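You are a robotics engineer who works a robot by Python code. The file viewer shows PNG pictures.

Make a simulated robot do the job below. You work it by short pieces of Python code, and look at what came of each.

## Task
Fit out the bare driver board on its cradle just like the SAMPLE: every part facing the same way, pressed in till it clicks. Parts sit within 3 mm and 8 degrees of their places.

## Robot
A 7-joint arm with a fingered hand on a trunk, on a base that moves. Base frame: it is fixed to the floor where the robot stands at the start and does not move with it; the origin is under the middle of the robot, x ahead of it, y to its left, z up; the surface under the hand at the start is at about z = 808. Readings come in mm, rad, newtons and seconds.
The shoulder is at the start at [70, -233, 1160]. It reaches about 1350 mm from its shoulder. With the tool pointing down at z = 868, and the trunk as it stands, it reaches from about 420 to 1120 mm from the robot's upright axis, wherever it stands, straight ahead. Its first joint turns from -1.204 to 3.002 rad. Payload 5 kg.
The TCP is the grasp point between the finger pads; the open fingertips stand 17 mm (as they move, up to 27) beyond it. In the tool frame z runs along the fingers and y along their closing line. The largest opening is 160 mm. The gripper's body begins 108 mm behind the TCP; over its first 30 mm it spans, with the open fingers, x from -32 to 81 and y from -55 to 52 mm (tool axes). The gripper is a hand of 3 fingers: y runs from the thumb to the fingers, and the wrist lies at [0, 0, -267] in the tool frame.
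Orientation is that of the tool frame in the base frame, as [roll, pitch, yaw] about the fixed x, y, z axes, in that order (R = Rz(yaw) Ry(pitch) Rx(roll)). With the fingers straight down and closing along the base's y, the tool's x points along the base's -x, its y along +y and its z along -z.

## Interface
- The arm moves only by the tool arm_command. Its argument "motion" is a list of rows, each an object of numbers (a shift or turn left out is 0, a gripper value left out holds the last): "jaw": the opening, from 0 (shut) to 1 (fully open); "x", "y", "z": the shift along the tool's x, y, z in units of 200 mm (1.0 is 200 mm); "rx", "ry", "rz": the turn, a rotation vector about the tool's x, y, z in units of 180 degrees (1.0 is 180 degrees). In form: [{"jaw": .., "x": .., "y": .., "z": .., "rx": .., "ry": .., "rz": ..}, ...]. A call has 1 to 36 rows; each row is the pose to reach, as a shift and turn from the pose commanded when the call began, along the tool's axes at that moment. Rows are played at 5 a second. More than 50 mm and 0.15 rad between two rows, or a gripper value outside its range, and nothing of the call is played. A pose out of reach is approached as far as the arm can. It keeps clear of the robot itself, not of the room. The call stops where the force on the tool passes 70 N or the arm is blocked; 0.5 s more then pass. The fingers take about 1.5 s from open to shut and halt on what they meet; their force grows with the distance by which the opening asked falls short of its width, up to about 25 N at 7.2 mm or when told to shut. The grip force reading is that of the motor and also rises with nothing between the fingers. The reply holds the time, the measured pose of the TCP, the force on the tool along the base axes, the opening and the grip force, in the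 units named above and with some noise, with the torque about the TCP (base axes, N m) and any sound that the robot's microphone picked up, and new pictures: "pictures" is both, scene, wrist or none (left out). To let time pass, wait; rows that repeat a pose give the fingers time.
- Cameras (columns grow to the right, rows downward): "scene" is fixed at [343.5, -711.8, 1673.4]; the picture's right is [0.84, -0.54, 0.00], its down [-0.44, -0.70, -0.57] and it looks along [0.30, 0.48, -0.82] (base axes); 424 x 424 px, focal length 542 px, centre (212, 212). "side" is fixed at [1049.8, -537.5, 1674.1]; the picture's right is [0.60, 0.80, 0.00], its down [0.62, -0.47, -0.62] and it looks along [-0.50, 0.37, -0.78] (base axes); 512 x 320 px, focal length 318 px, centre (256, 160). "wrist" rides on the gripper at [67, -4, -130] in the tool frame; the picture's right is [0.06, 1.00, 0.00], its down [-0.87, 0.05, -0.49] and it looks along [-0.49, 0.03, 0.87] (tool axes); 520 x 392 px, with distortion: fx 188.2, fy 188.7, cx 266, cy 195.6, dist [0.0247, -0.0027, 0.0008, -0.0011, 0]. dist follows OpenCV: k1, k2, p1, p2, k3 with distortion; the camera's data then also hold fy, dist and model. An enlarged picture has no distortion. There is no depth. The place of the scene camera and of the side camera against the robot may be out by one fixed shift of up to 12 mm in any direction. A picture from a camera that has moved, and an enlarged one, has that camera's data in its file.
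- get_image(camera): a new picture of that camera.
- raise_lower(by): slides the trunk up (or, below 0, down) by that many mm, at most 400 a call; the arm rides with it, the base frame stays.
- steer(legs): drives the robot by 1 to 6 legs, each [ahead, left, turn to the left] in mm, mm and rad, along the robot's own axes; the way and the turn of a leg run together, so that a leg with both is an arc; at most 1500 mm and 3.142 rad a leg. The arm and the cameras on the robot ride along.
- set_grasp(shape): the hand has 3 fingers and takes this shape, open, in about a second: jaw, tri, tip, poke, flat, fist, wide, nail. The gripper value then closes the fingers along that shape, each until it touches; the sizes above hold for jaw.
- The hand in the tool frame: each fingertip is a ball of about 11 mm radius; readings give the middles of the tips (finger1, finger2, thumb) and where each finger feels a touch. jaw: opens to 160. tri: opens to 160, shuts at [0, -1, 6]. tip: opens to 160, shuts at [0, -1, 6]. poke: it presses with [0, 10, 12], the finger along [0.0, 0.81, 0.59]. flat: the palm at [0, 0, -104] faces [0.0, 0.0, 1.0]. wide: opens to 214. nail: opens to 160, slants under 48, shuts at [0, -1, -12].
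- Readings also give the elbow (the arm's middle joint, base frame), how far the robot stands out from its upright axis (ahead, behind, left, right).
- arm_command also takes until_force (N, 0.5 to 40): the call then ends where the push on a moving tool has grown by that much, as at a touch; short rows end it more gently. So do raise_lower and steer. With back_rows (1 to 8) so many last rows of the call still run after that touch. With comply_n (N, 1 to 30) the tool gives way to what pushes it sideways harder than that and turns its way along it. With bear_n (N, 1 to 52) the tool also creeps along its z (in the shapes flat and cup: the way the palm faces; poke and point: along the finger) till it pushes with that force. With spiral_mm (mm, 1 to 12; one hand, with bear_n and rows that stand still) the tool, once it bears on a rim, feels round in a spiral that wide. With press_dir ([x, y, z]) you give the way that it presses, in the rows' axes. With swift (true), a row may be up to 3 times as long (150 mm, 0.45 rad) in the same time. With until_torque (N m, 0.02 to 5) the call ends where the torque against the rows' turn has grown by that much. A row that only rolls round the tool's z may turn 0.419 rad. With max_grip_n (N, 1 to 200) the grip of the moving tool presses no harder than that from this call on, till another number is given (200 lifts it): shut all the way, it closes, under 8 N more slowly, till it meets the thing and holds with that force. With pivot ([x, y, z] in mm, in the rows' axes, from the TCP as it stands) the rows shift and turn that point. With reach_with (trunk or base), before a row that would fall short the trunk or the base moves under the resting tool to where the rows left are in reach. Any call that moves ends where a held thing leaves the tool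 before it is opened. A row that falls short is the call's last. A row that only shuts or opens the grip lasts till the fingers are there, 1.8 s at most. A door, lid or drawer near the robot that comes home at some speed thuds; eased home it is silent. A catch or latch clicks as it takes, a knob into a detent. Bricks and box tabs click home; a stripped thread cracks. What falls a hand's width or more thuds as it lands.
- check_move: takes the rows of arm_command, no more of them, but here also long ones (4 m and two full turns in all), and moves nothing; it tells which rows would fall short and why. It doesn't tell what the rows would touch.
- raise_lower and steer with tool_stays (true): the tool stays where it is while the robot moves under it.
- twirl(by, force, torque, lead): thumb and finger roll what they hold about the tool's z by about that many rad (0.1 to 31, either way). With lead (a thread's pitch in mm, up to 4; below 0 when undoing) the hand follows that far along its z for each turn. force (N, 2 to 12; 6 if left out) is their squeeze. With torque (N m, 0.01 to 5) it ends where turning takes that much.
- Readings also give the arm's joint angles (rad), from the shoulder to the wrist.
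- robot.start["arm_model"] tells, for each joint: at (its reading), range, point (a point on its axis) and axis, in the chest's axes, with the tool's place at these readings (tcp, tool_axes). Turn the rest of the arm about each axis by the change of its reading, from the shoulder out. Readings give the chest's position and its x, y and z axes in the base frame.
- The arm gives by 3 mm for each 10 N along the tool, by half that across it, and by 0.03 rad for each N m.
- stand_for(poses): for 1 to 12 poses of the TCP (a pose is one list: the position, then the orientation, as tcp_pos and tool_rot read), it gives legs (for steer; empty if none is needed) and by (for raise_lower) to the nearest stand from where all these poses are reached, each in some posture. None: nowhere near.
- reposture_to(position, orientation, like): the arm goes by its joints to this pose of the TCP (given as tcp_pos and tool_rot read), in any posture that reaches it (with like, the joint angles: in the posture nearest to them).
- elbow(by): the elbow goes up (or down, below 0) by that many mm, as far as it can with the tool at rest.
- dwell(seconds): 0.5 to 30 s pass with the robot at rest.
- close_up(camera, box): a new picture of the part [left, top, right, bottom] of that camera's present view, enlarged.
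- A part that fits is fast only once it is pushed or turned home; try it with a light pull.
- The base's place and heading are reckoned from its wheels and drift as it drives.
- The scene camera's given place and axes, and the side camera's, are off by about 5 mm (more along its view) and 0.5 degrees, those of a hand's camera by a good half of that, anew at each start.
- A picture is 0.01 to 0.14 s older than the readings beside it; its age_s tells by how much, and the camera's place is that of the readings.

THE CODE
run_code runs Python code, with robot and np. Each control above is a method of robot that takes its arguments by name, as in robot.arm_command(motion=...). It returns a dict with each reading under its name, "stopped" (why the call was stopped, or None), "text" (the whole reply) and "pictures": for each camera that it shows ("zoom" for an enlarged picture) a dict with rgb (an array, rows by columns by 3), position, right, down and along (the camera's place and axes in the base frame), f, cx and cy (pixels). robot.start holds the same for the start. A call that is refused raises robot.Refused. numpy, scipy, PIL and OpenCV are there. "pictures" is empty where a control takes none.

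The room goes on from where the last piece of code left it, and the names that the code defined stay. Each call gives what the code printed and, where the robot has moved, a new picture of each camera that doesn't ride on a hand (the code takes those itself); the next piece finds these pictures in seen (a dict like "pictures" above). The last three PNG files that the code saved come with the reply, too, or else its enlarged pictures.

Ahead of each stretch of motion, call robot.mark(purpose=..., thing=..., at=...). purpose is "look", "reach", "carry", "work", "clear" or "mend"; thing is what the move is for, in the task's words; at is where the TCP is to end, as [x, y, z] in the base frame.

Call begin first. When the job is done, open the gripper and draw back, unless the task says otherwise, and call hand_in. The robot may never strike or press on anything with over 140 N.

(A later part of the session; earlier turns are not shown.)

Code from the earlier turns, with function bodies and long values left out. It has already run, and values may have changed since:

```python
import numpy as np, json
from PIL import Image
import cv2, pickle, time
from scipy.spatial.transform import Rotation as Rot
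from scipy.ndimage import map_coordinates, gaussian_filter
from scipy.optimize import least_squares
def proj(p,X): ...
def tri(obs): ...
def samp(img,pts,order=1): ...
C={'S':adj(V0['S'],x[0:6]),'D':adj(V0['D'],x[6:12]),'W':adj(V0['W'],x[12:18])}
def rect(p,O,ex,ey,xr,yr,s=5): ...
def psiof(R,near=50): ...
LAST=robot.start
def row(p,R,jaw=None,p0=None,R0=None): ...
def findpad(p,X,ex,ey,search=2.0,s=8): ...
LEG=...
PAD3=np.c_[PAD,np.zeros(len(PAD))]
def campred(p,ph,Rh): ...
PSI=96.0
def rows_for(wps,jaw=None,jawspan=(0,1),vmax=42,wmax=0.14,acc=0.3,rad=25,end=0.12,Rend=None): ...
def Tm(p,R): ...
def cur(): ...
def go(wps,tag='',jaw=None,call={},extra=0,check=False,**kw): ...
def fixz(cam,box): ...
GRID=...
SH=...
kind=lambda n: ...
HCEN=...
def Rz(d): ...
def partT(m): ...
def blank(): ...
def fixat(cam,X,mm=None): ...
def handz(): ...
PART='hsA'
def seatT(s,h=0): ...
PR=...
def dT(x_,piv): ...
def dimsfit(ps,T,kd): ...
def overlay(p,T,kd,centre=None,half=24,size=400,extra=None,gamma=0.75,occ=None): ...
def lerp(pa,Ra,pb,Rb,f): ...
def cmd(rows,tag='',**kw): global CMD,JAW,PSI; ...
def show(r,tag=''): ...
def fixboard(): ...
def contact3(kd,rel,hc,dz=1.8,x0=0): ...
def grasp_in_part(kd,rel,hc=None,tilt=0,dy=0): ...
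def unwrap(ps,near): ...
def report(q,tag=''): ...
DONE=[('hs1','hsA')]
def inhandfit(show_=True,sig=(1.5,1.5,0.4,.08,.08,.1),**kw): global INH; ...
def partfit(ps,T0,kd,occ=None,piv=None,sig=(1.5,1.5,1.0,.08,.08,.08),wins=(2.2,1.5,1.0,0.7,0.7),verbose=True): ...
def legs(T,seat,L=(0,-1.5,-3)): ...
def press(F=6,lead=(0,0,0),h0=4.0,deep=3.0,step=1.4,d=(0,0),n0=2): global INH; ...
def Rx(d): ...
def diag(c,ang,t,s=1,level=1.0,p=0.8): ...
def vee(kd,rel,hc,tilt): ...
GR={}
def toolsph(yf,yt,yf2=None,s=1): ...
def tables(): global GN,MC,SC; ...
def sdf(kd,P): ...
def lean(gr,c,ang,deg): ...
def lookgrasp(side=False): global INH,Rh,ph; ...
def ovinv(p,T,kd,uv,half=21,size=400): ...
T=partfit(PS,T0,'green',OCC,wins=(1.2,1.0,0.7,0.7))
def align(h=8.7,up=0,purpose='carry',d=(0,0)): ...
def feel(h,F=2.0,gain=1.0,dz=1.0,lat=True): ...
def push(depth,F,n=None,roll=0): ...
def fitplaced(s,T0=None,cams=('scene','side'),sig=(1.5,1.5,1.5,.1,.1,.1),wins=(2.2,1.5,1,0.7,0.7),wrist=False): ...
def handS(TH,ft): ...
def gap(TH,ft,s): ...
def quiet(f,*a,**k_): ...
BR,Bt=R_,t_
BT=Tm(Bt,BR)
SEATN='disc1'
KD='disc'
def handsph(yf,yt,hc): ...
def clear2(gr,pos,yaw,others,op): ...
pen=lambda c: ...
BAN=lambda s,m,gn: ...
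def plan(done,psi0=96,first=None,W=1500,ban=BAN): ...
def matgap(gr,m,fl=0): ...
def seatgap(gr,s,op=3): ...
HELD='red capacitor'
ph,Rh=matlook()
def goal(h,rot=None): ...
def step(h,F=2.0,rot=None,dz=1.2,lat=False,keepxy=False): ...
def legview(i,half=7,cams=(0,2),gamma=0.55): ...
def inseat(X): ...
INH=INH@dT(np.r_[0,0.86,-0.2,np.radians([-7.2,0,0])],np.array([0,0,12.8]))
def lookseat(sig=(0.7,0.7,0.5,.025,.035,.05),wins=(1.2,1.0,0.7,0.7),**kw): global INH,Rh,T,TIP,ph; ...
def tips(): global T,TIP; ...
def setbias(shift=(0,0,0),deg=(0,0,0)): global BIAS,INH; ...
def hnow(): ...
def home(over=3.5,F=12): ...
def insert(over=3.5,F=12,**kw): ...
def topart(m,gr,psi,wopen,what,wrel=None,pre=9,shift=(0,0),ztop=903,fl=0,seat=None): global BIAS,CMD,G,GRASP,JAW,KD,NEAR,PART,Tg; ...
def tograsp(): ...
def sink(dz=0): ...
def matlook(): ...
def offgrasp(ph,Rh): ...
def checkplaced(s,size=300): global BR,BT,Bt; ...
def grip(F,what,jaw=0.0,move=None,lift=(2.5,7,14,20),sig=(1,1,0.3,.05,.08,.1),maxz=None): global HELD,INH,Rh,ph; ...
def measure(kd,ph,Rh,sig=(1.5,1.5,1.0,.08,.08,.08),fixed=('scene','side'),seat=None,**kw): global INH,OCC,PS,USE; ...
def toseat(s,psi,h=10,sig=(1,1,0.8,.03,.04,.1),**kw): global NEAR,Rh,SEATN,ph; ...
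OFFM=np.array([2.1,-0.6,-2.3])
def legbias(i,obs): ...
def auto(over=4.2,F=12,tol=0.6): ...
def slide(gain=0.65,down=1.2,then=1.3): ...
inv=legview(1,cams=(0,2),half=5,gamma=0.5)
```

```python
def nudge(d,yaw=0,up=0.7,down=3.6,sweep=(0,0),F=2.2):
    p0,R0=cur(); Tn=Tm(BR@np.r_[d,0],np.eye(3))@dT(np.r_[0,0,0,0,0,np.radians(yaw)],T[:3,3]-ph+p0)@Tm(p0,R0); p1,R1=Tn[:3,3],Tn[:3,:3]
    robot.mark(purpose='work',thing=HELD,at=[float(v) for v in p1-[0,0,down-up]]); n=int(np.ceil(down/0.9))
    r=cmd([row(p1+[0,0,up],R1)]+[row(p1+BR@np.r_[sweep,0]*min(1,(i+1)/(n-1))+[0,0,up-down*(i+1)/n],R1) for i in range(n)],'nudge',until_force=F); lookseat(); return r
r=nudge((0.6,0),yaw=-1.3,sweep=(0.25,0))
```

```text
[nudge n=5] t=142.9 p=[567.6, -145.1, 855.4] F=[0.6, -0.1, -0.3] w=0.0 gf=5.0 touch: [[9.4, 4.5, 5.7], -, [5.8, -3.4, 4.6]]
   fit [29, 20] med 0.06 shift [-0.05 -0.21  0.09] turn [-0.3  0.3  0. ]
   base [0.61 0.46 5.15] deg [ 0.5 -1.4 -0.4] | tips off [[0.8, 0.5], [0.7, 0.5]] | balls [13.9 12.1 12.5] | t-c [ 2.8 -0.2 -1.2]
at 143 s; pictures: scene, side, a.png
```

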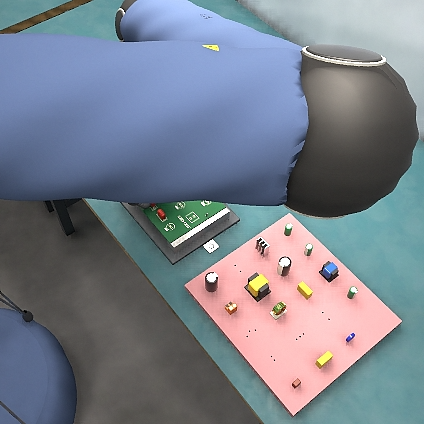

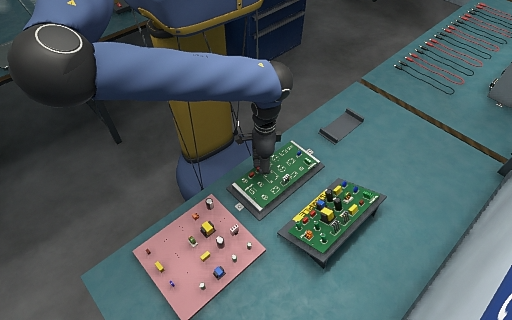

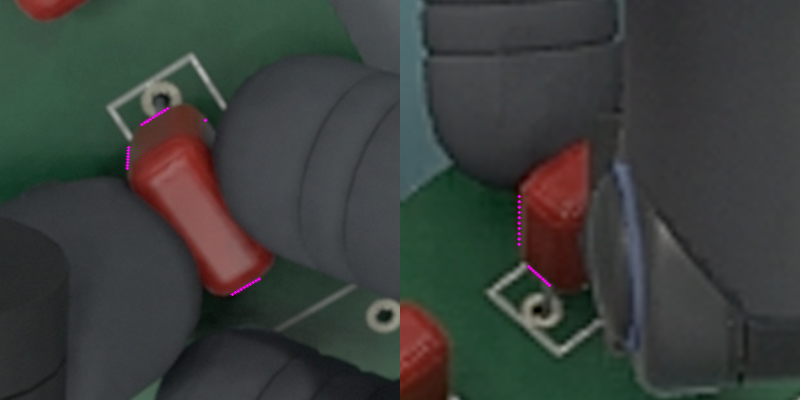

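```python
def home(over=3.5,F=12,turn=(0,0,0),d=(0,0)):
    h=hnow(); p0,R0=cur(); robot.mark(purpose='work',thing=HELD,at=[float(v) for v in p0-[0,0,h]])
    n=int(np.ceil((h+over)/1.4)); rows=[]
    for i in range(n):
        f=min(1,(i+1)/3); Tn=Tm(BR@np.r_[d,0]*f-[0,0,(h+over)*(i+1)/n],np.eye(3))@dT(np.r_[0,0,0,BR@np.radians(turn)*f],T[:3,3]-ph+p0)@Tm(p0,R0); rows.append(row(Tn[:3,3],Tn[:3,:3]))
    r=cmd(rows,'press',until_force=F); ok='snap' in r['text'] and 'pop' not in r['text']; print('   SNAPPED' if ok else '   NO SNAP')
    if ok: DONE.append((SEATN,PART)); blank()
    else: lookseat(sig=(0.7,0.7,1.0,.04,.04,.05))
    return ok
def insert(over=3.5,F=12,**kw):
    r=step(4.5,**kw)
    if r['stopped'] or hnow()>5.9 or r['ft_force'][2]>1.6: print('   BLOCKED?'); return False
    return home(over,F)
ok=home(over=5.0,F=17,turn=(0,-2,0),d=(-0.3,-0.3))
```

```text
[press n=8] t=145.4 p=[566.4, -145.6, 851.0] F=[0.9, 0.1, 0.1] w=0.0 gf=4.6 touch: [[11.3, 3.8, 9.5], -, [4.6, -2.2, 3.5]] | heard: snap | stopped in row 8: the force on the tool changed by as much as was asked; th
   SNAPPED
at 145 s; pictures: scene, side, z.png
```

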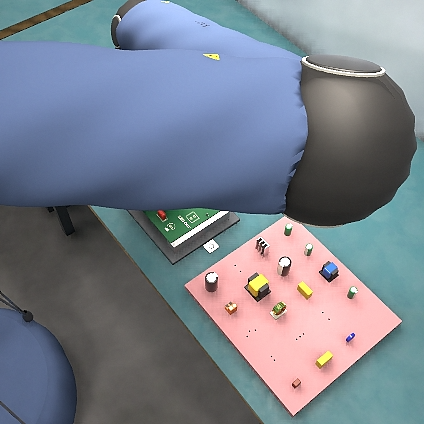

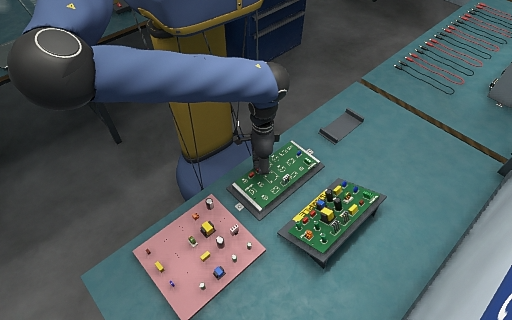

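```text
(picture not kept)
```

```python
OFFB=np.array([2.7,-0.55,-2.2])
def goal(h,rot=None):
    p0,R0=cur(); S=seatT(SEATN); E=np.linalg.inv(S)@T; rv=Rot.from_matrix(E[:3,:3]).as_rotvec(); span=np.linalg.norm(np.array(LEG[SEATN]),axis=1).max(); fix=np.zeros(3)
    if rot or (rot is None and np.degrees(np.hypot(*rv[:2]))>1.8): fix=-rv
    elif rot is None and (abs(rv[2])*span>0.13 or abs(rv[2])>0.035): fix[2]=-rv[2]
    D=S[:3,:3]@Rot.from_rotvec(fix).as_matrix()@S[:3,:3].T; Rn=D@Rh
    L=np.r_[np.mean(LEG[SEATN],0),-6.6]; want=(S@np.r_[L[:2],h-6.6,1])[:3]; pt=want-Rn@(INH@np.r_[L,1])[:3]
    off=0.2*(ph-p0)+0.25*np.mean(NEAR[-4:],0)+0.55*OFFB
    return pt-off,D@R0
def auto(over=4.2,F=12,tol=0.6):
    step(7.8); e=np.hypot(*TIP[:,:2].T).max()
    if e>1.6: print('   still off'); return False
    return insert(over,F,lat=e>tol,keepxy=e<=tol)
topart('trafoB',GR['trafoB','v90'],96,26,'blue transformer on the mat',wrel=10,seat='trafoB')
sink(); checkplaced('red1')
```

```text
gaps mat {} seat {} w 15.1
[let go n=2] t=146.9 p=[566.2, -145.2, 850.4] F=[0.1, 0.5, 1.6] w=9.4 gf=0.0 mean force: [-0.33, 0.01, 0.65] | touch: [[13.4, 12.0, 18.0], -, -]
[to trafoB n=15] t=150.2 p=[766.0, -436.6, 844.3] F=[-0.2, 0.7, 0.0] w=26.4 gf=0.0 
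   off the grasp (tool) [-0.42 -0.13 -7.65] [ 0.    -0.004 -0.003] t-c [ 2.5 -0.1 -3.7]
[sink n=3] t=151.3 p=[765.1, -435.5, 837.6] F=[0.1, 0.0, 0.2] w=26.4 gf=0.1 
   off the grasp (tool) [-0.51  0.09  1.29] [ 0.004 -0.003 -0.002] t-c [ 2.2  0.2 -4.5]
   (side camera only)
   placed red1: off [ 0.1 -0.1 -0. ] deg [-0.5 -0.3  4.4] | board [ 603.5 -105.7  829.7] 6.1
at 151 s; pictures: scene, side, a.png
```

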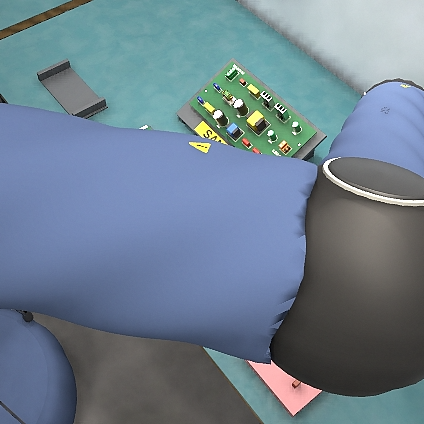

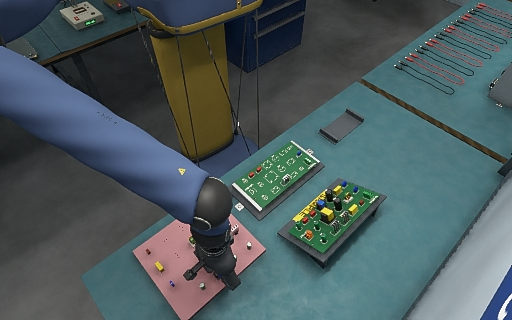

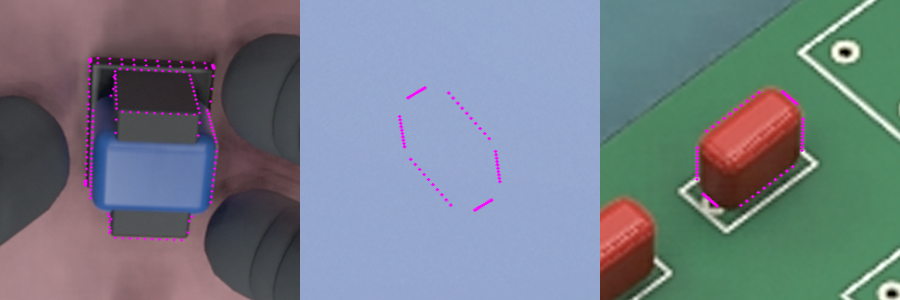

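```python
B0=Tm([603.5,-105.8,830.08],Rot.from_rotvec([-0.0016,-0.0014,0]).as_matrix()@Rz(6.0))
def fixboard3():
    global BR,Bt,BT
    obs=[]; X=PAD3@BR.T+Bt
    for p in [fixz('scene',[100,125,230,255]),fixz('side',[222,140,330,208])]:
        o=[(i,)+findpad(p,X[i],BR[:,0],BR[:,1],1.6) for i in range(len(X))]; o=[v for v in o if v[2]>0.78]
        if len(o)>2: obs.append((p,[v[0] for v in o],np.array([v[1] for v in o])))
    mk=lambda y:B0@Tm([y[0],y[1],0],Rz(y[2]))
    f=lambda y:np.concatenate([(proj(p,PAD3[I_]@mk(y)[:3,:3].T+mk(y)[:3,3])-U).ravel() for p,I_,U in obs])
    if obs:
        s=least_squares(f,np.zeros(3),loss='soft_l1',f_scale=0.3); BT=mk(s.x); BR,Bt=BT[:3,:3],BT[:3,3]; return [len(o[1]) for o in obs],np.round(s.x,2),round(float(np.median(np.abs(s.fun))),2)
def checkplaced(s,size=300):
    b=fixboard3(); ps=[fixat(c,seatT(s)[:3,3]+[0,0,10]) for c in('scene','side')]; ok=[]
    for p in ps:
        u=proj(p,seatT(s)[:3,3]+[0,0,10]).astype(int); P=p['rgb'][max(0,u[1]-25):u[1]+25,max(0,u[0]-25):u[0]+25].reshape(-1,3).astype(float)
        if P.std(0).mean()>6: ok.append(p)
    T=partfit(ok,seatT(s),kind(s),None,sig=(1,1,1,.04,.04,.1),wins=(1.3,0.9,0.7),verbose=False); E=np.linalg.inv(seatT(s))@T
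    print(f'   placed {s}: off',np.round(E[:3,3],1),'deg',np.round(np.degrees(Rot.from_matrix(E[:3,:3]).as_rotvec()),1),'| board',b)
    a=np.array(Image.open('a.png').resize((size,size))); Image.fromarray(np.hstack([a]+[overlay(p_,seatT(s),kind(s),half=24,size=size) for p_ in ok])).save('a.png')
BT=B0.copy(); BR,Bt=BT[:3,:3],BT[:3,3]; print(fixboard3())
grip(12,'blue transformer'); import shutil; shutil.copy('a.png','b.png')
toseat('trafoB',96)
```

```text
([35], array([ 0.22, -0.06,  0.11]), 0.02)
[close n=1] t=152.4 p=[765.5, -435.9, 837.6] F=[0.7, 0.4, 0.9] w=15.6 gf=8.4 mean force: [-0.35, 0.02, 0.24] | touch: [[8.7, 12.4, 6.2], [-10.2, 11.1, 5.5], [0.0, -9.0, 4.4]]
   off the grasp (tool) [0.03 0.09 1.08] [ 0.005 -0.003 -0.002] t-c [ 2.2 -0.3 -4.3]
   fit [110] med 0.16 shift [ 0.67 -0.09 -0.02] turn [0.7 0.2 1. ]
[lift n=4] t=153.7 p=[765.7, -435.9, 857.6] F=[0.9, 0.0, -0.2] w=15.3 gf=11.3 touch: [[9.2, 12.9, 6.1], [-9.9, 10.7, 5.4], [-0.1, -9.3, 4.4]]
   fit [105] med 0.11 shift [-0.57 -0.08  0.04] turn [-1.2  0.8  0.1]
   tips [[15.3, 18.0, 5.6], [-15.8, 17.3, 6.3], [-0.2, -18.5, 4.5]]
[carry n=15] t=157.4 p=[558.9, -115.3, 863.7] F=[-0.3, -0.2, 0.0] w=15.3 gf=11.8 touch: [[8.8, 13.2, 5.9], [-9.7, 10.6, 6.4], [0.5, -9.3, 4.9]]
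   fit [103, 91, 116] med 0.16 shift [0.05 0.02 0.39] turn [ 1.2 -0.9 -0.2]
   base [-0.23  1.06  8.57] deg [ 1.2 -1.2 -0.3] | tips off [[-0.0, 1.2], [-0.1, 1.2], [-0.0, 1.3], [-0.1, 1.3]] | balls [18.2 17.2 17.8] | t-c [ 2.  0. -4.]
at 157 s; pictures: scene, side, b.png, a.png
```

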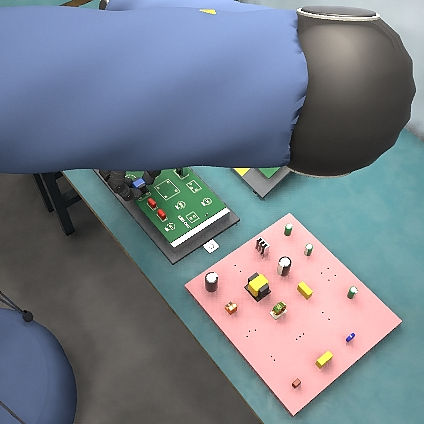

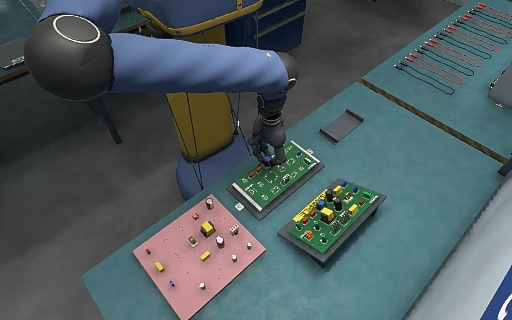

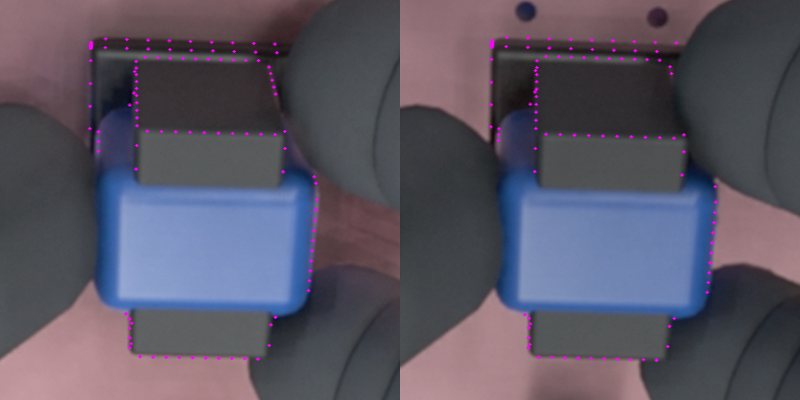

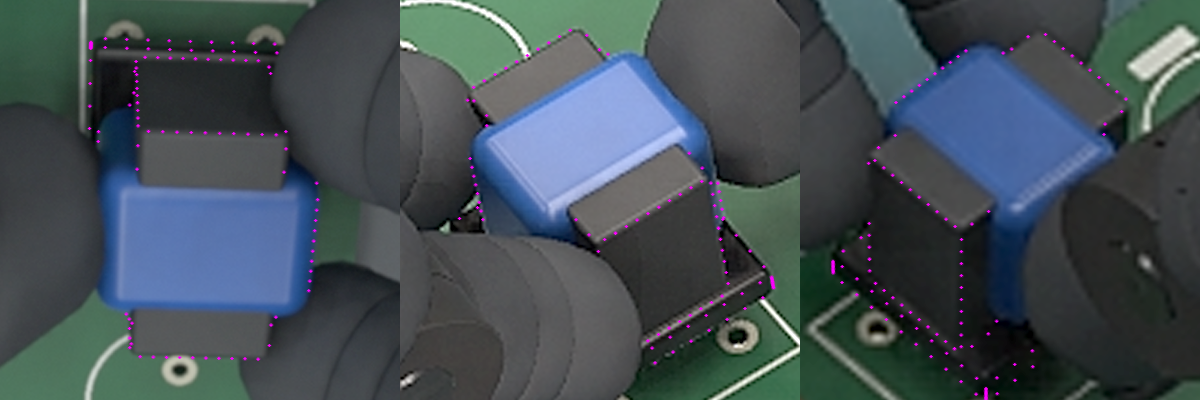

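```python
def zup(w=0.6):
    if LAST['ft_force'][2]<1.4:
        z_=(ph-cur()[0])[2]; OFFB[2]=OFFM[2]=OFFB[2]*(1-w)+w*z_
_lookseat=lookseat; _lookgrasp=lookgrasp
def lookseat(*a,**k_): _lookseat(*a,**k_); zup()
def lookgrasp(*a,**k_): _lookgrasp(*a,**k_); zup()
OFFB[2]=OFFM[2]=-4.1; NEAR=[OFFB.copy(),ph-cur()[0]]
_goal=goal
def goal(h,rot=None):
    for n_ in NEAR: n_[2]=OFFB[2]
    return _goal(h,rot)
_tograsp=tograsp
def tograsp():
    for n_ in NEAR: n_[2]=OFFM[2]
    return _tograsp()
ok=auto(over=3.2,F=12)
```

```text
[step n=2] t=158.0 p=[560.7, -115.0, 863.9] F=[1.1, -0.2, 0.0] w=15.3 gf=12.5 touch: [[9.0, 12.7, 6.7], [-9.9, 11.4, 6.0], [-0.2, -8.8, 5.0]]
   fit [105, 94, 116] med 0.15 shift [ 0.03 -0.21  0.25] turn [-0.3 -0.2 -0.4]
   base [0.08 0.27 8.8 ] deg [ 0.9 -1.4 -0.7] | tips off [[0.4, 0.3], [0.1, 0.3], [0.4, 0.5], [0.2, 0.5]] | balls [18.  17.1 17.5] | t-c [ 2.5  0.4 -3.3]
[step n=4] t=159.3 p=[561.1, -115.2, 858.8] F=[-0.5, 0.3, 0.4] w=15.3 gf=11.9 touch: [[9.4, 13.5, 6.0], [-9.4, 11.0, 6.0], [0.3, -8.5, 4.6]]
   fit [104, 93, 115] med 0.13 shift [-0.06  0.18 -0.23] turn [ 0.6  0.4 -0.1]
   base [0.41 0.25 5.82] deg [ 1.6 -1.  -0.7] | tips off [[0.6, 0.3], [0.4, 0.3], [0.6, 0.5], [0.4, 0.6]] | balls [18.2 17.  17.9] | t-c [ 3.1  0.  -2. ]
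[press n=7] t=160.9 p=[561.6, -113.9, 854.0] F=[-0.6, 0.4, 7.3] w=16.0 gf=11.8 touch: [[8.3, 12.0, 5.4], [-10.7, 11.2, 5.0], [0.4, -9.3, 3.7]] | heard: snap
   SNAPPED
at 161 s; pictures: scene, side, a.png, z.png
```

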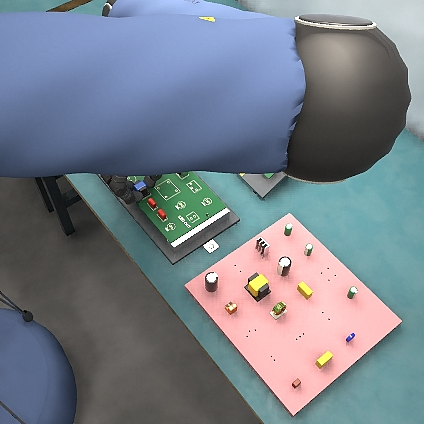

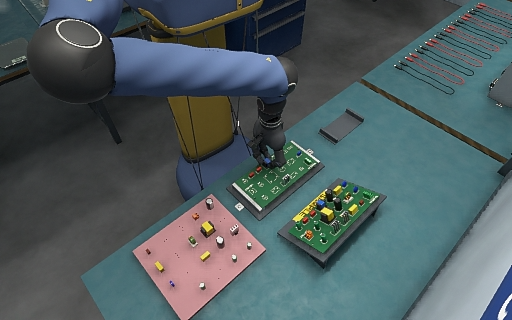

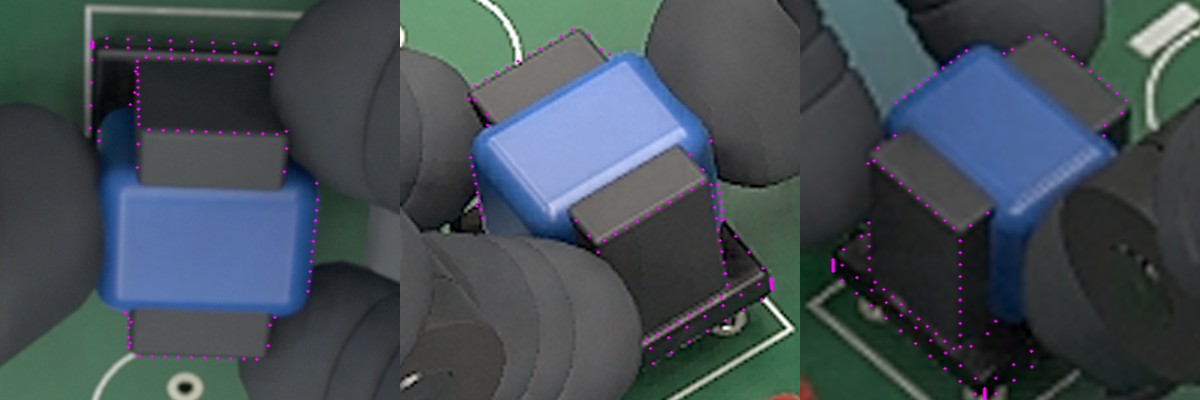

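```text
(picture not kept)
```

```python
def zup(w=0.35):
    if LAST['ft_force'][2]<1.4:
        z_=(ph-cur()[0])[2]; OFFB[2]=OFFM[2]=OFFB[2]*(1-w)+w*z_
OFFB[2]=OFFM[2]=-3.0
def replan(W=3000,first=None):
    tables(); b=plan(DONE,PSI,W=W,first=first); print(round(b[0],1))
    for h_ in b[4]: print(*h_)
    blank(); return b
b=replan()
```

```text
9.0
sm2 smC v-45 0 141 -39 7 7
hs2 hsB v90 0 -84 96 7 7
fuse fuse d0_1 180 154 244 7 7
trafoY trafoY v180 0 186 186 5.6 4.8
yel1 yelA v90 0 186 96 7 7
big1 bigB v60 0 66 66 7 6.4
toroid toroid v90 180 6 96 7 7
big2 bigA v-45 0 141 -39 7 4.5
yel2 yelB d0_-1 0 -55 -55 7 3.3
orange orange d180_-1 0 -59 121 7 7
sm1 smB v90 0 96 96 7 7
sm3 smA v0 0 96 6 7 5.9
disc2 discB d180_1 180 -31 59 7 7
at 161 s; pictures: z.png
```

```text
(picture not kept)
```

```python
topart('smC',GR['sm','v-45'],141,12,'small green capacitor on the mat',wrel=23,seat='sm2')
sink(); checkplaced('trafoB')
```

```text
gaps mat {} seat {} w -0.6
[let go n=2] t=162.2 p=[559.2, -115.1, 852.7] F=[0.8, -0.1, 0.3] w=23.1 gf=0.0 
[to smC n=13] t=165.2 p=[755.9, -321.9, 848.5] F=[-0.5, -0.1, 0.2] w=11.8 gf=0.0 
   off the grasp (tool) [-0.58 -0.57 -9.39] [ 0.004  0.002 -0.001] t-c [ 2.5  0.8 -2.7]
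[sink n=3] t=166.1 p=[754.6, -323.1, 840.7] F=[0.2, 0.4, 0.0] w=11.8 gf=0.0 
   off the grasp (tool) [-0.12 -0.1  -0.53] [ 0.003 -0.001 -0.001] t-c [ 2.3  0.5 -2.3]
   placed trafoB: off [-0.  -0.1  0.1] deg [-0.4 -0.2 -2.8] | board ([5, 10], array([ 0.49, -0.37,  0.12]), 0.02)
at 166 s; pictures: scene, side, a.png
```

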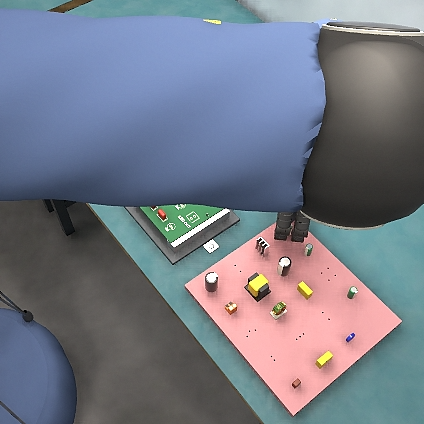

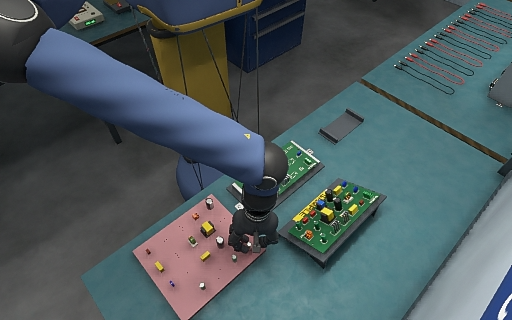

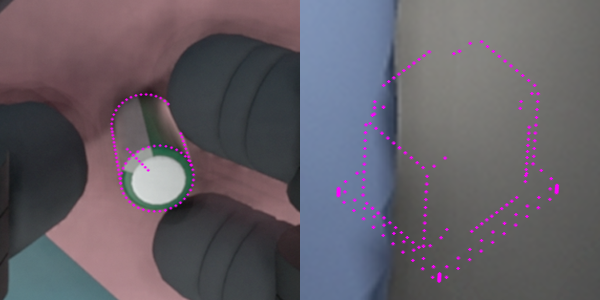

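```python
def stripe(p,T,kd):
    r_,_,h=PR[kd][0][1]; an=np.radians(np.arange(-70,70.1,1.0)); out=[]
    for rr in ((r_-1.0,r_-0.6) if kd=='sm' else (r_-2.0,r_-1.2)):
        X=np.c_[-rr*np.cos(an),-rr*np.sin(an),np.full(len(an),h+0.2)]@T[:3,:3].T+T[:3,3]; v=samp(p['rgb'].astype(np.float32),proj(p,X)); out.append(v[:,0])
    v=gaussian_filter(np.mean(out,0),1.5); j=v.argmax(); m=(np.percentile(v,90)+np.percentile(v,15))/2; lo=j; hi=j
    while lo>0 and v[lo]>m: lo-=1
    while hi<len(v)-1 and v[hi]>m: hi+=1
    return np.degrees(an[lo]+an[hi])/2,hi-lo
_partfit=partfit
def partfit(ps,T0,kd,occ=None,verbose=True,**kw):
    T=_partfit(ps,T0,kd,occ,verbose=verbose,**kw)
    if kd in('sm','big'):
        S=[stripe(p,T,kd) for p in ps]; a,w=S[0]
        if verbose: print('   stripe',[(round(a_,1),int(w_)) for a_,w_ in S])
        if 38<w<85: T=T@Tm([0,0,0],Rz(a))
    return T
z=campred(handz(),ph,Rh); print('before',stripe(z,partT(PART),'sm'))
grip(2.5,'small green capacitor',lift=None)
```

```text
before (np.float64(0.0), np.int64(62))
[close n=1] t=167.4 p=[754.8, -323.4, 840.4] F=[-0.4, 0.1, -1.0] w=0.3 gf=2.4 mean force: [0.22, -0.07, 0.07] | touch: [[5.3, 6.7, 6.6], [-6.3, 7.3, 5.9], [-0.3, -1.5, 5.6]]
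   off the grasp (tool) [-0.22 -0.15  0.38] [ 0.004 -0.    -0.001] t-c [ 2.2  0.5 -3.2]
   fit [22] med 0.13 shift [-0.55  0.6  -0.02] turn [ 0.1 -0.2 -0. ]
   stripe [(np.float64(22.0), 50)]
   tips [[14.9, 7.7, 5.9], [-15.3, 10.1, 5.8], [1.1, -11.4, 5.0]]
at 167 s; pictures: scene, side, a.png
```

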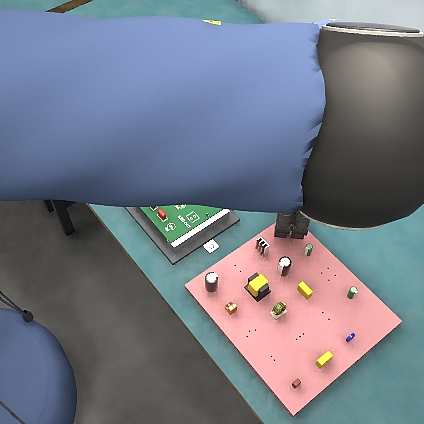

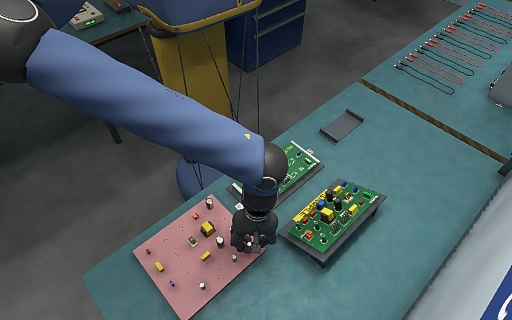

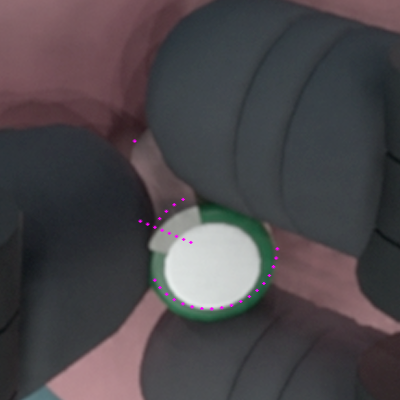

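```python
for kd,r0,h0 in (('sm',4.7,24.9),('big',8,35.6)):
    keep=PR[kd]; PR[kd]=[('c',[r0,h0-0.05,h0],2)]; f_=dimsfit([C['S'],C['D'],C['W']],[partT(m) for m in GRID if kind(m)==kd],kd); print(kd,f_)
    rr,hh=f_[0][1][0],np.mean(f_[0][1][1:]); PR[kd]=[('c',[keep[0][1][0],0.5,hh-0.3],2),('c',[rr,hh-0.05,hh],2)]
def topcentre(p,T,kd):
    rr,_,hh=PR[kd][1][1]; X=(T@[0,0,hh,1])[:3]; s=8; I=rect(p,X,T[:3,0],T[:3,1],(-rr-4,rr+4),(-rr-4,rr+4),s)[...,2].astype(np.float32)
    n=int((rr+1)*s); g_=(np.arange(2*n)+.5-n)/s; R_=np.hypot(*np.meshgrid(g_,g_)); tm=gaussian_filter((R_<rr).astype(np.float32),1.5)
    cc=cv2.matchTemplate(I,tm,cv2.TM_CCOEFF_NORMED); j,i=np.unravel_index(cc.argmax(),cc.shape); c0=(cc.shape[0]-1)/2; return np.array([(i-c0)/s,(j-c0)/s,0]),cc.max()
def partfit(ps,T0,kd,occ=None,verbose=True,**kw):
    if kd in('sm','big'):
        d,sc=topcentre(ps[0],T0,kd)
        if sc>0.6: T0=T0@Tm(d,np.eye(3))
        if verbose: print('   top moved',d[:2],round(sc,2))
    T=_partfit(ps,T0,kd,occ,verbose=verbose,**kw)
    if kd in('sm','big'):
        S=[stripe(p,T,kd) for p in ps]; a,w=S[0]
        if verbose: print('   stripe',[(round(float(a_),1),int(w_)) for a_,w_ in S])
        if 45<w<80: T=T@Tm([0,0,0],Rz(a))
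    return T
INH=np.linalg.inv(Tm(ph,Rh))@partT(PART); a1=inhandfit(sig=(1,1,0.2,.04,.04,.01),wins=(1.0,0.7,0.7))
p0,R0=cur(); robot.mark(purpose='carry',thing=HELD,at=[float(v) for v in p0+[0,0,20]])
r=cmd([row(p0+[0,0,d],R0) for d in (2.5,7,14,20)],'lift',max_grip_n=1.8); print(r['fingertips'])
a2=inhandfit(sig=(1,1,0.3,.04,.04,.01),wins=(1.0,0.7,0.7)); Image.fromarray(np.hstack([a1,a2])).save('a.png'); print(np.round(INH@[0,0,20.5,1],1))
```

```text
sm [('c', [4.7, 25.3, 25.2], 2)]
big [('c', [7.9, 35.2, 35.1], 2)]
   top moved [ 0.375 -0.5  ] 0.96
   fit [110] med 0.04 shift [ 0.    0.16 -0.  ] turn [-0.1  0.4 -0. ]
   stripe [(2.5, 61)]
[lift n=4] t=168.6 p=[755.0, -326.0, 860.5] F=[-0.3, -0.5, -1.1] w=0.3 gf=1.3 touch: [[6.1, 6.7, 6.1], [-6.3, 7.0, 5.3], [0.5, -0.8, 6.0]]
[[14.9, 7.7, 5.9], [-14.9, 9.3, 6.4], [1.1, -11.4, 5.0]]
   top moved [ 0.125 -0.125] 0.95
   fit [107] med 0.03 shift [ 0.04  0.18 -0.02] turn [0.3 0.5 0. ]
   stripe [(-1.5, 61)]
[-0.4  5.7  6.1  1. ]
at 169 s; pictures: scene, side, a.png
```

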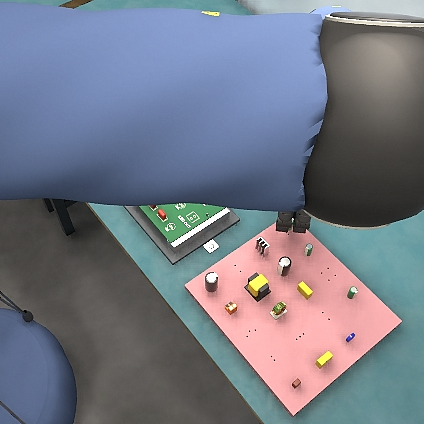

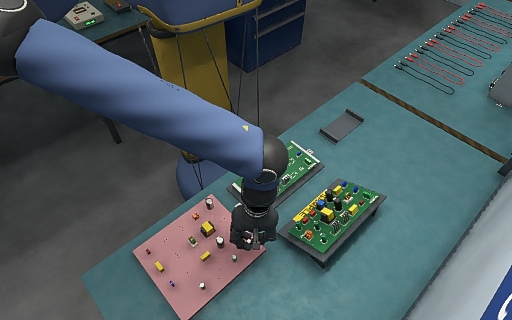

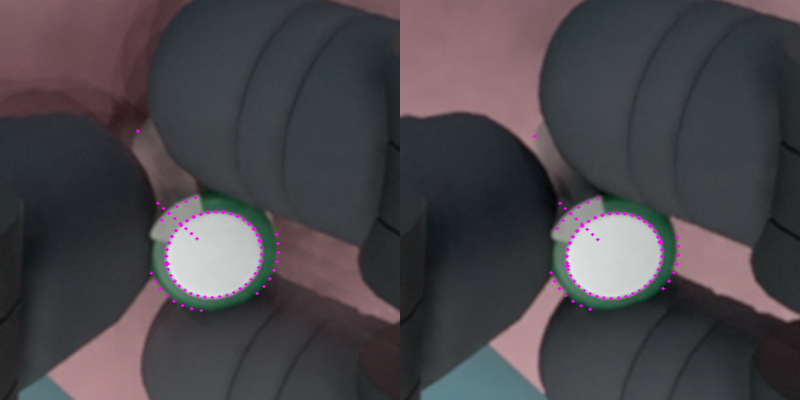

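```python
def toseat(s,psi,h=10,sig=(1,1,0.8,.03,.04,.1),grip_n=None,**kw):
    global SEATN,ph,Rh,NEAR
    SEATN=s; Tt=seatT(s,h)@np.linalg.inv(INH); tg=Tt[:3,3]-OFFB; ps=psiof(Tt[:3,:3],psi); assert abs(ps-psi)<45,(ps,psi); p0,R0=cur()
    below=max(19.5,(INH@[0,0,-7,1])[2]); left=[m for m in GRID if m not in {d[1] for d in DONE} and m!=PART]
    z1=812+max([GRID[m][2] for m in left],default=0)+below+3+8; z2=830+max([max(x_[-1] for x_ in SH[kind(d[0])]) for d in DONE])+below+3+8
    robot.mark(purpose='carry',thing=HELD,at=[float(v) for v in tg-[0,0,h]])
    r=go([(np.r_[p0[:2],max(z1+12,p0[2]+10,z2 if p0[1]>-380 else 0)],PSI),(np.r_[tg[:2],max(z2+10,tg[2]+16)],ps),(tg,ps)],'carry',check=True,rad=[(14,70),(70,14)],Rend=Tt[:3,:3],acc=0.25,end=0.1,call={} if grip_n is None else dict(max_grip_n=grip_n))
    print('   board',fixboard3()); NEAR=[OFFB.copy()]; lookseat(sig=sig,wins=(1.7,1.2,0.9,0.7,0.7),**kw); NEAR.append(ph-cur()[0])
toseat('sm2',-39,sig=(1,1,0.8,.06,.06,.01),grip_n=1.2); print(np.round(INH@[0,0,20.5,1],1),LAST['fingertips'])
```

```text
Traceback (most recent call last):
  File "code110", line 10, in <module>
    toseat('sm2',-39,sig=(1,1,0.8,.06,.06,.01),grip_n=1.2); print(np.round(INH@[0,0,20.5,1],1),LAST['fingertips'])
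    ~~~~~~^^^^^^^^^^^^^^^^^^^^^^^^^^^^^^^^^^^^^^^^^^^^^^^^
  File "code110", line 8, in toseat
    r=go([(np.r_[p0[:2],max(z1+12,p0[2]+10,z2 if p0[1]>-380 else 0)],PSI),(np.r_[tg[:2],max(z2+10,tg[2]+16)],ps),(tg,ps)],'carry',check=True,rad=[(14,70),(70,14)],Rend=Tt[:3,:3],acc=0.25,end=0.1,call={} if grip_n is None else dict(max_grip_n=grip_n))
  File "code22", line 31, in go
    assert t.startswith('every row'),t
           ~~~~~~~~~~~~^^^^^^^^^^^^^
AssertionError: would fall short: row 27, 28, 29 (row 27: joint 3, 7 at its end (1 is at the shoulder); short by 4.0 mm and 1.1 rad; another posture of the arm reaches the last pose; with reach_with the robot looks for a place from which the rows are in reach)
fingertips at the last pose, as now bent (base frame): [[600.0, -169.0, 862.0], [625.0, -186.0, 862.0], [600.0, -193.0, 862.0]]
at 169 s; pictures: scene, side
```

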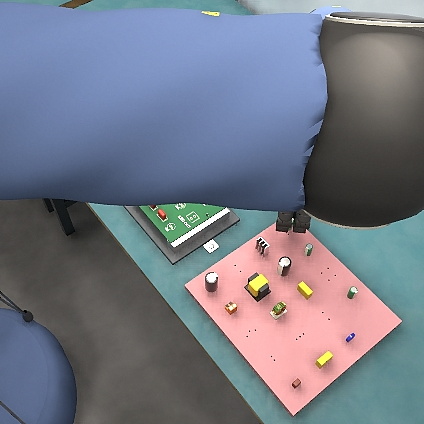

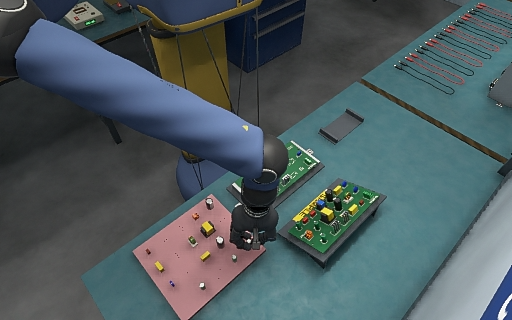

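```python
print(LAST['joint angles'],LAST.get("joints allow a turn about the tool's z of"),PSI)
_rows_for=rows_for
def rows_for(*a,**k_):
    rows=_rows_for(*a,**k_); prev=np.zeros(3)
    for o in rows:
        v=np.array([o['rx'],o['ry'],o['rz']]); n=np.linalg.norm(v)
        if n>1e-6:
            alt=v*(1-2/n)
            if np.linalg.norm(alt-prev)<np.linalg.norm(v-prev): v=alt
        o['rx'],o['ry'],o['rz']=map(float,v); prev=v
    return rows
Tt=seatT('sm2',10)@np.linalg.inv(INH); tg=Tt[:3,3]-OFFB; ps=psiof(Tt[:3,:3],-39); p0,R0=cur()
rows=rows_for([(np.r_[p0[:2],910],PSI),(np.r_[tg[:2],915],ps),(tg,ps)],rad=[(14,70),(70,14)],Rend=Tt[:3,:3],acc=0.25,end=0.1)
print([round(o['rz'],3) for o in rows[-8:]],ps); print(robot.check_move(motion=rows)['text']); blank()
```

```text
[1.623, 0.688, -2.166, 1.637, -1.082, 0.005, -1.525] [4.538, -1.571] 141.04412224104286
[0.828, 0.87, 0.913, 0.955, 0.991, 1.002, 1.002, 1.001] -39.74443400439074
every row is in reach
fingertips at the last pose, as now bent (base frame): [[600.0, -169.0, 862.0], [625.0, -186.0, 862.0], [600.0, -193.0, 862.0]]
at 169 s; pictures: scene, side, z.png
```

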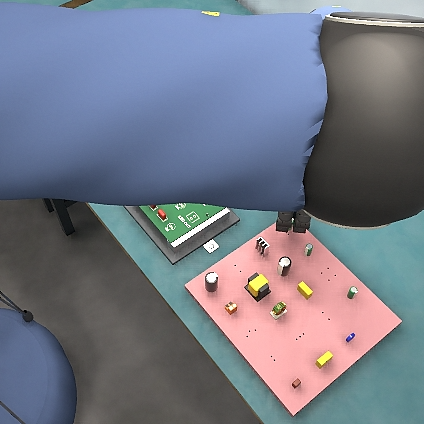

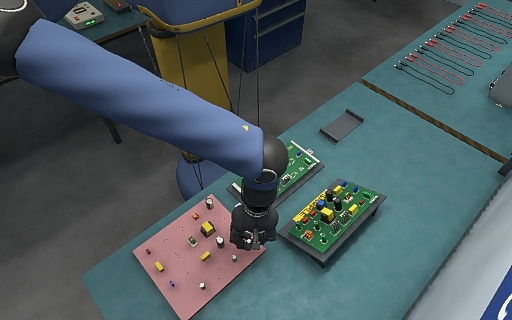

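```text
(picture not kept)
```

```python
import inspect
toseat('sm2',-39,sig=(1,1,0.8,.06,.06,.01),grip_n=1.2)
print(INH@[0,0,20.5,1]); print(SH['sm'] if 'sm' in SH else SH.keys(), KD)
```

```text
[carry n=29] t=175.0 p=[605.8, -184.5, 867.1] F=[0.0, 0.4, -0.4] w=0.3 gf=1.4 touch: [[6.3, 6.2, 6.9], [-5.9, 6.8, 5.8], [0.6, -0.5, 6.5]]
   board ([24], array([ 0.5 , -0.36,  0.13]), 0.01)
   top moved [0. 0.] 0.95
   fit [112, 86] med 0.04 shift [ 0.13  0.14 -0.31] turn [ 0.2  0.3 -0. ]
   stripe [(-2.5, 61), (-2.5, 59)]
   base [-0.1   0.86  9.46] deg [ 0.3  0.2 -2.2] | tips off [[-0.0, 0.9], [-0.2, 0.9]] | balls [19.7 21.7 20.4] | t-c [ 2.5  0.  -2.9]
[-0.37146959  5.88642533  6.38094408  1.        ]
[('c', 6.6, 25)] sm
at 175 s; pictures: scene, side, a.png
```

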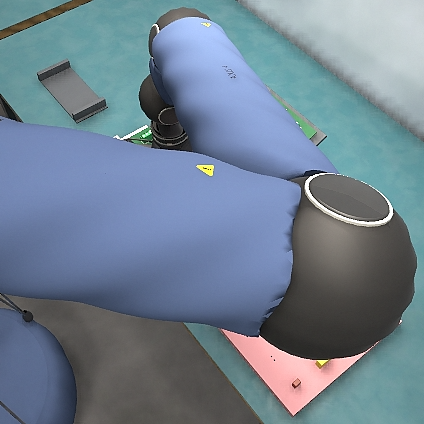

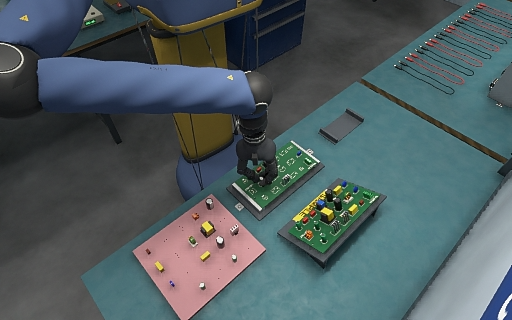

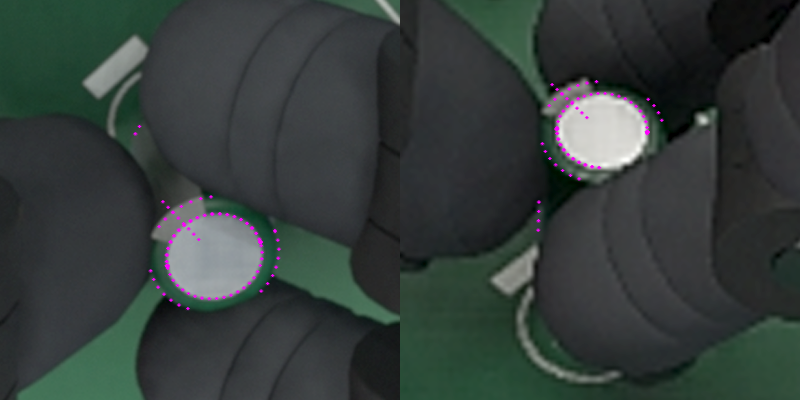

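```python
step(7.8); print(INH@[0,0,20.5,1], TIP)
```

```text
[step n=2] t=175.6 p=[605.8, -186.2, 865.8] F=[-0.5, 0.5, 0.2] w=0.3 gf=1.3 touch: [[5.8, 6.6, 7.2], [-5.9, 7.1, 6.0], [0.1, -0.1, 6.8]]
   top moved [ 0.    -0.125] 0.95
   fit [112, 92] med 0.04 shift [ 0.01  0.12 -0.  ] turn [-0.2  0.2  0. ]
   stripe [(-0.5, 61), (0.0, 60)]
   base [0.2  0.31 8.59] deg [ 0.1  0.4 -1.1] | tips off [[0.2, 0.3], [0.1, 0.3]] | balls [19.7 21.7 20.3] | t-c [ 2.8  0.1 -2. ]
[-0.38144023  5.89209967  6.38606178  1.        ] [[0.19939199 0.32060084 1.59139093]
 [0.10371658 0.32152783 1.58065899]]
at 176 s; pictures: scene, side, a.png
```

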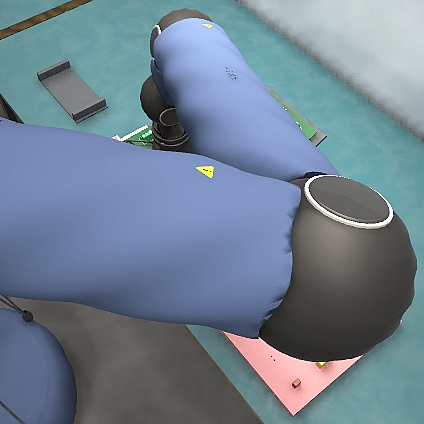

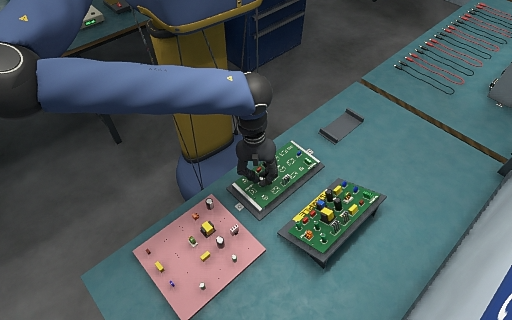

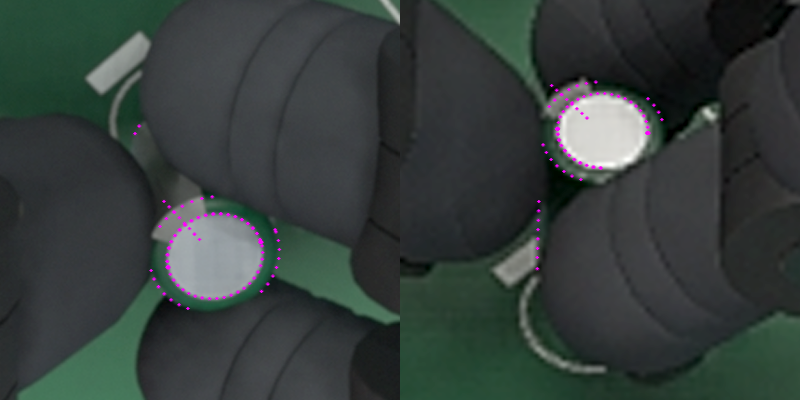

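```python
step(4.5,keepxy=True,F=1.5); print(INH@[0,0,20.5,1], TIP)
```

```text
[step n=4] t=176.8 p=[606.5, -185.6, 862.2] F=[0.2, -0.3, 0.4] w=0.3 gf=2.1 touch: [[5.8, 6.6, 6.7], [-6.0, 6.6, 6.6], [-0.4, -0.6, 6.4]]
   top moved [ 0.    -0.125] 0.95
   fit [99, 91] med 0.06 shift [0.01 0.15 0.07] turn [-0.3  0.   0. ]
   stripe [(0.5, 61), (0.0, 58)]
   base [ 0.12 -0.03  4.51] deg [-0.1  0.5 -0.2] | tips off [[0.1, -0.0], [0.1, -0.0]] | balls [20.  21.6 20.2] | t-c [ 2.8 -0.3 -2.5]
[-0.36740346  5.92725132  6.32198851  1.        ] [[ 0.07127918 -0.03443307 -2.49569153]
 [ 0.05121294 -0.03439016 -2.49054986]]
at 177 s; pictures: scene, side, a.png
```

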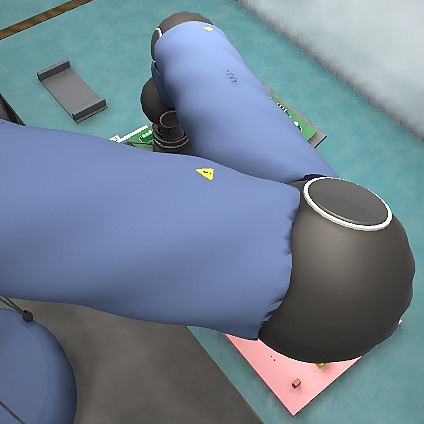

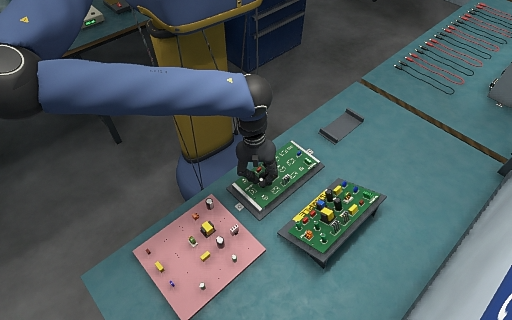

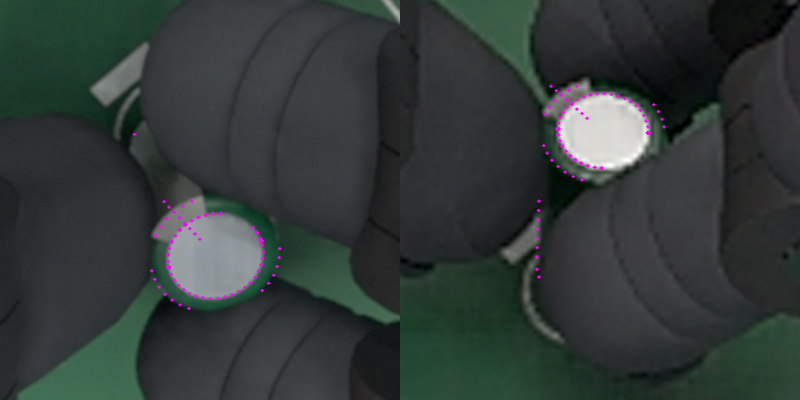

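```python
home(2.8,8); print(INH@[0,0,20.5,1], TIP)
```

```text
[press n=6] t=178.3 p=[606.4, -184.9, 856.4] F=[-0.6, 0.5, 4.2] w=0.3 gf=1.3 touch: [[5.9, 7.4, 7.3], [-6.2, 6.7, 5.8], [0.7, 0.4, 5.5]] | heard: snap
   SNAPPED
[-0.36740346  5.92725132  6.32198851  1.        ] [[ 0.07127918 -0.03443307 -2.49569153]
 [ 0.05121294 -0.03439016 -2.49054986]]
at 178 s; pictures: scene, side, z.png
```

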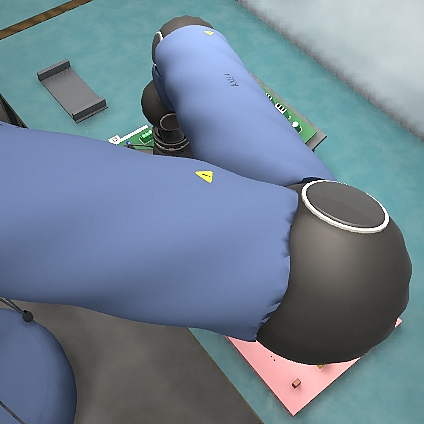

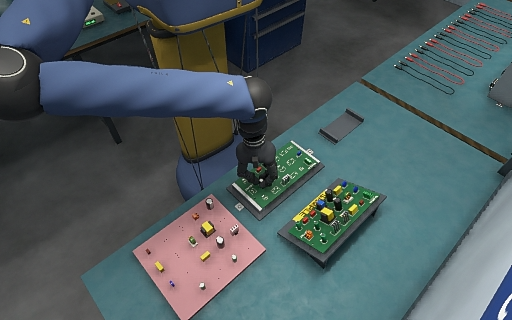

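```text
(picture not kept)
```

```python
gr=GR['hs','v90']; print(gr['w'], gr['G'][:3,3])
topart('hsB',gr,-84,gr['w']+10,'heatsink on the mat',wrel=8,seat='hs2')
```

```text
7.9000000000033985 [ 4.01853884e+00 -8.92294870e-16  3.29853843e+01]
gaps mat {} seat {} w 7.9
[let go n=2] t=179.5 p=[606.8, -184.3, 855.9] F=[0.4, 0.2, 0.3] w=8.9 gf=0.1 
[to hsB n=12] t=182.2 p=[688.2, -335.5, 856.0] F=[0.3, 0.5, -0.7] w=18.4 gf=0.1 
   off the grasp (tool) [-0.5   0.46 -9.78] [ 0.002  0.006 -0.   ] t-c [ 1.9 -1.1 -1.7]
at 182 s; pictures: scene, side, a.png
```

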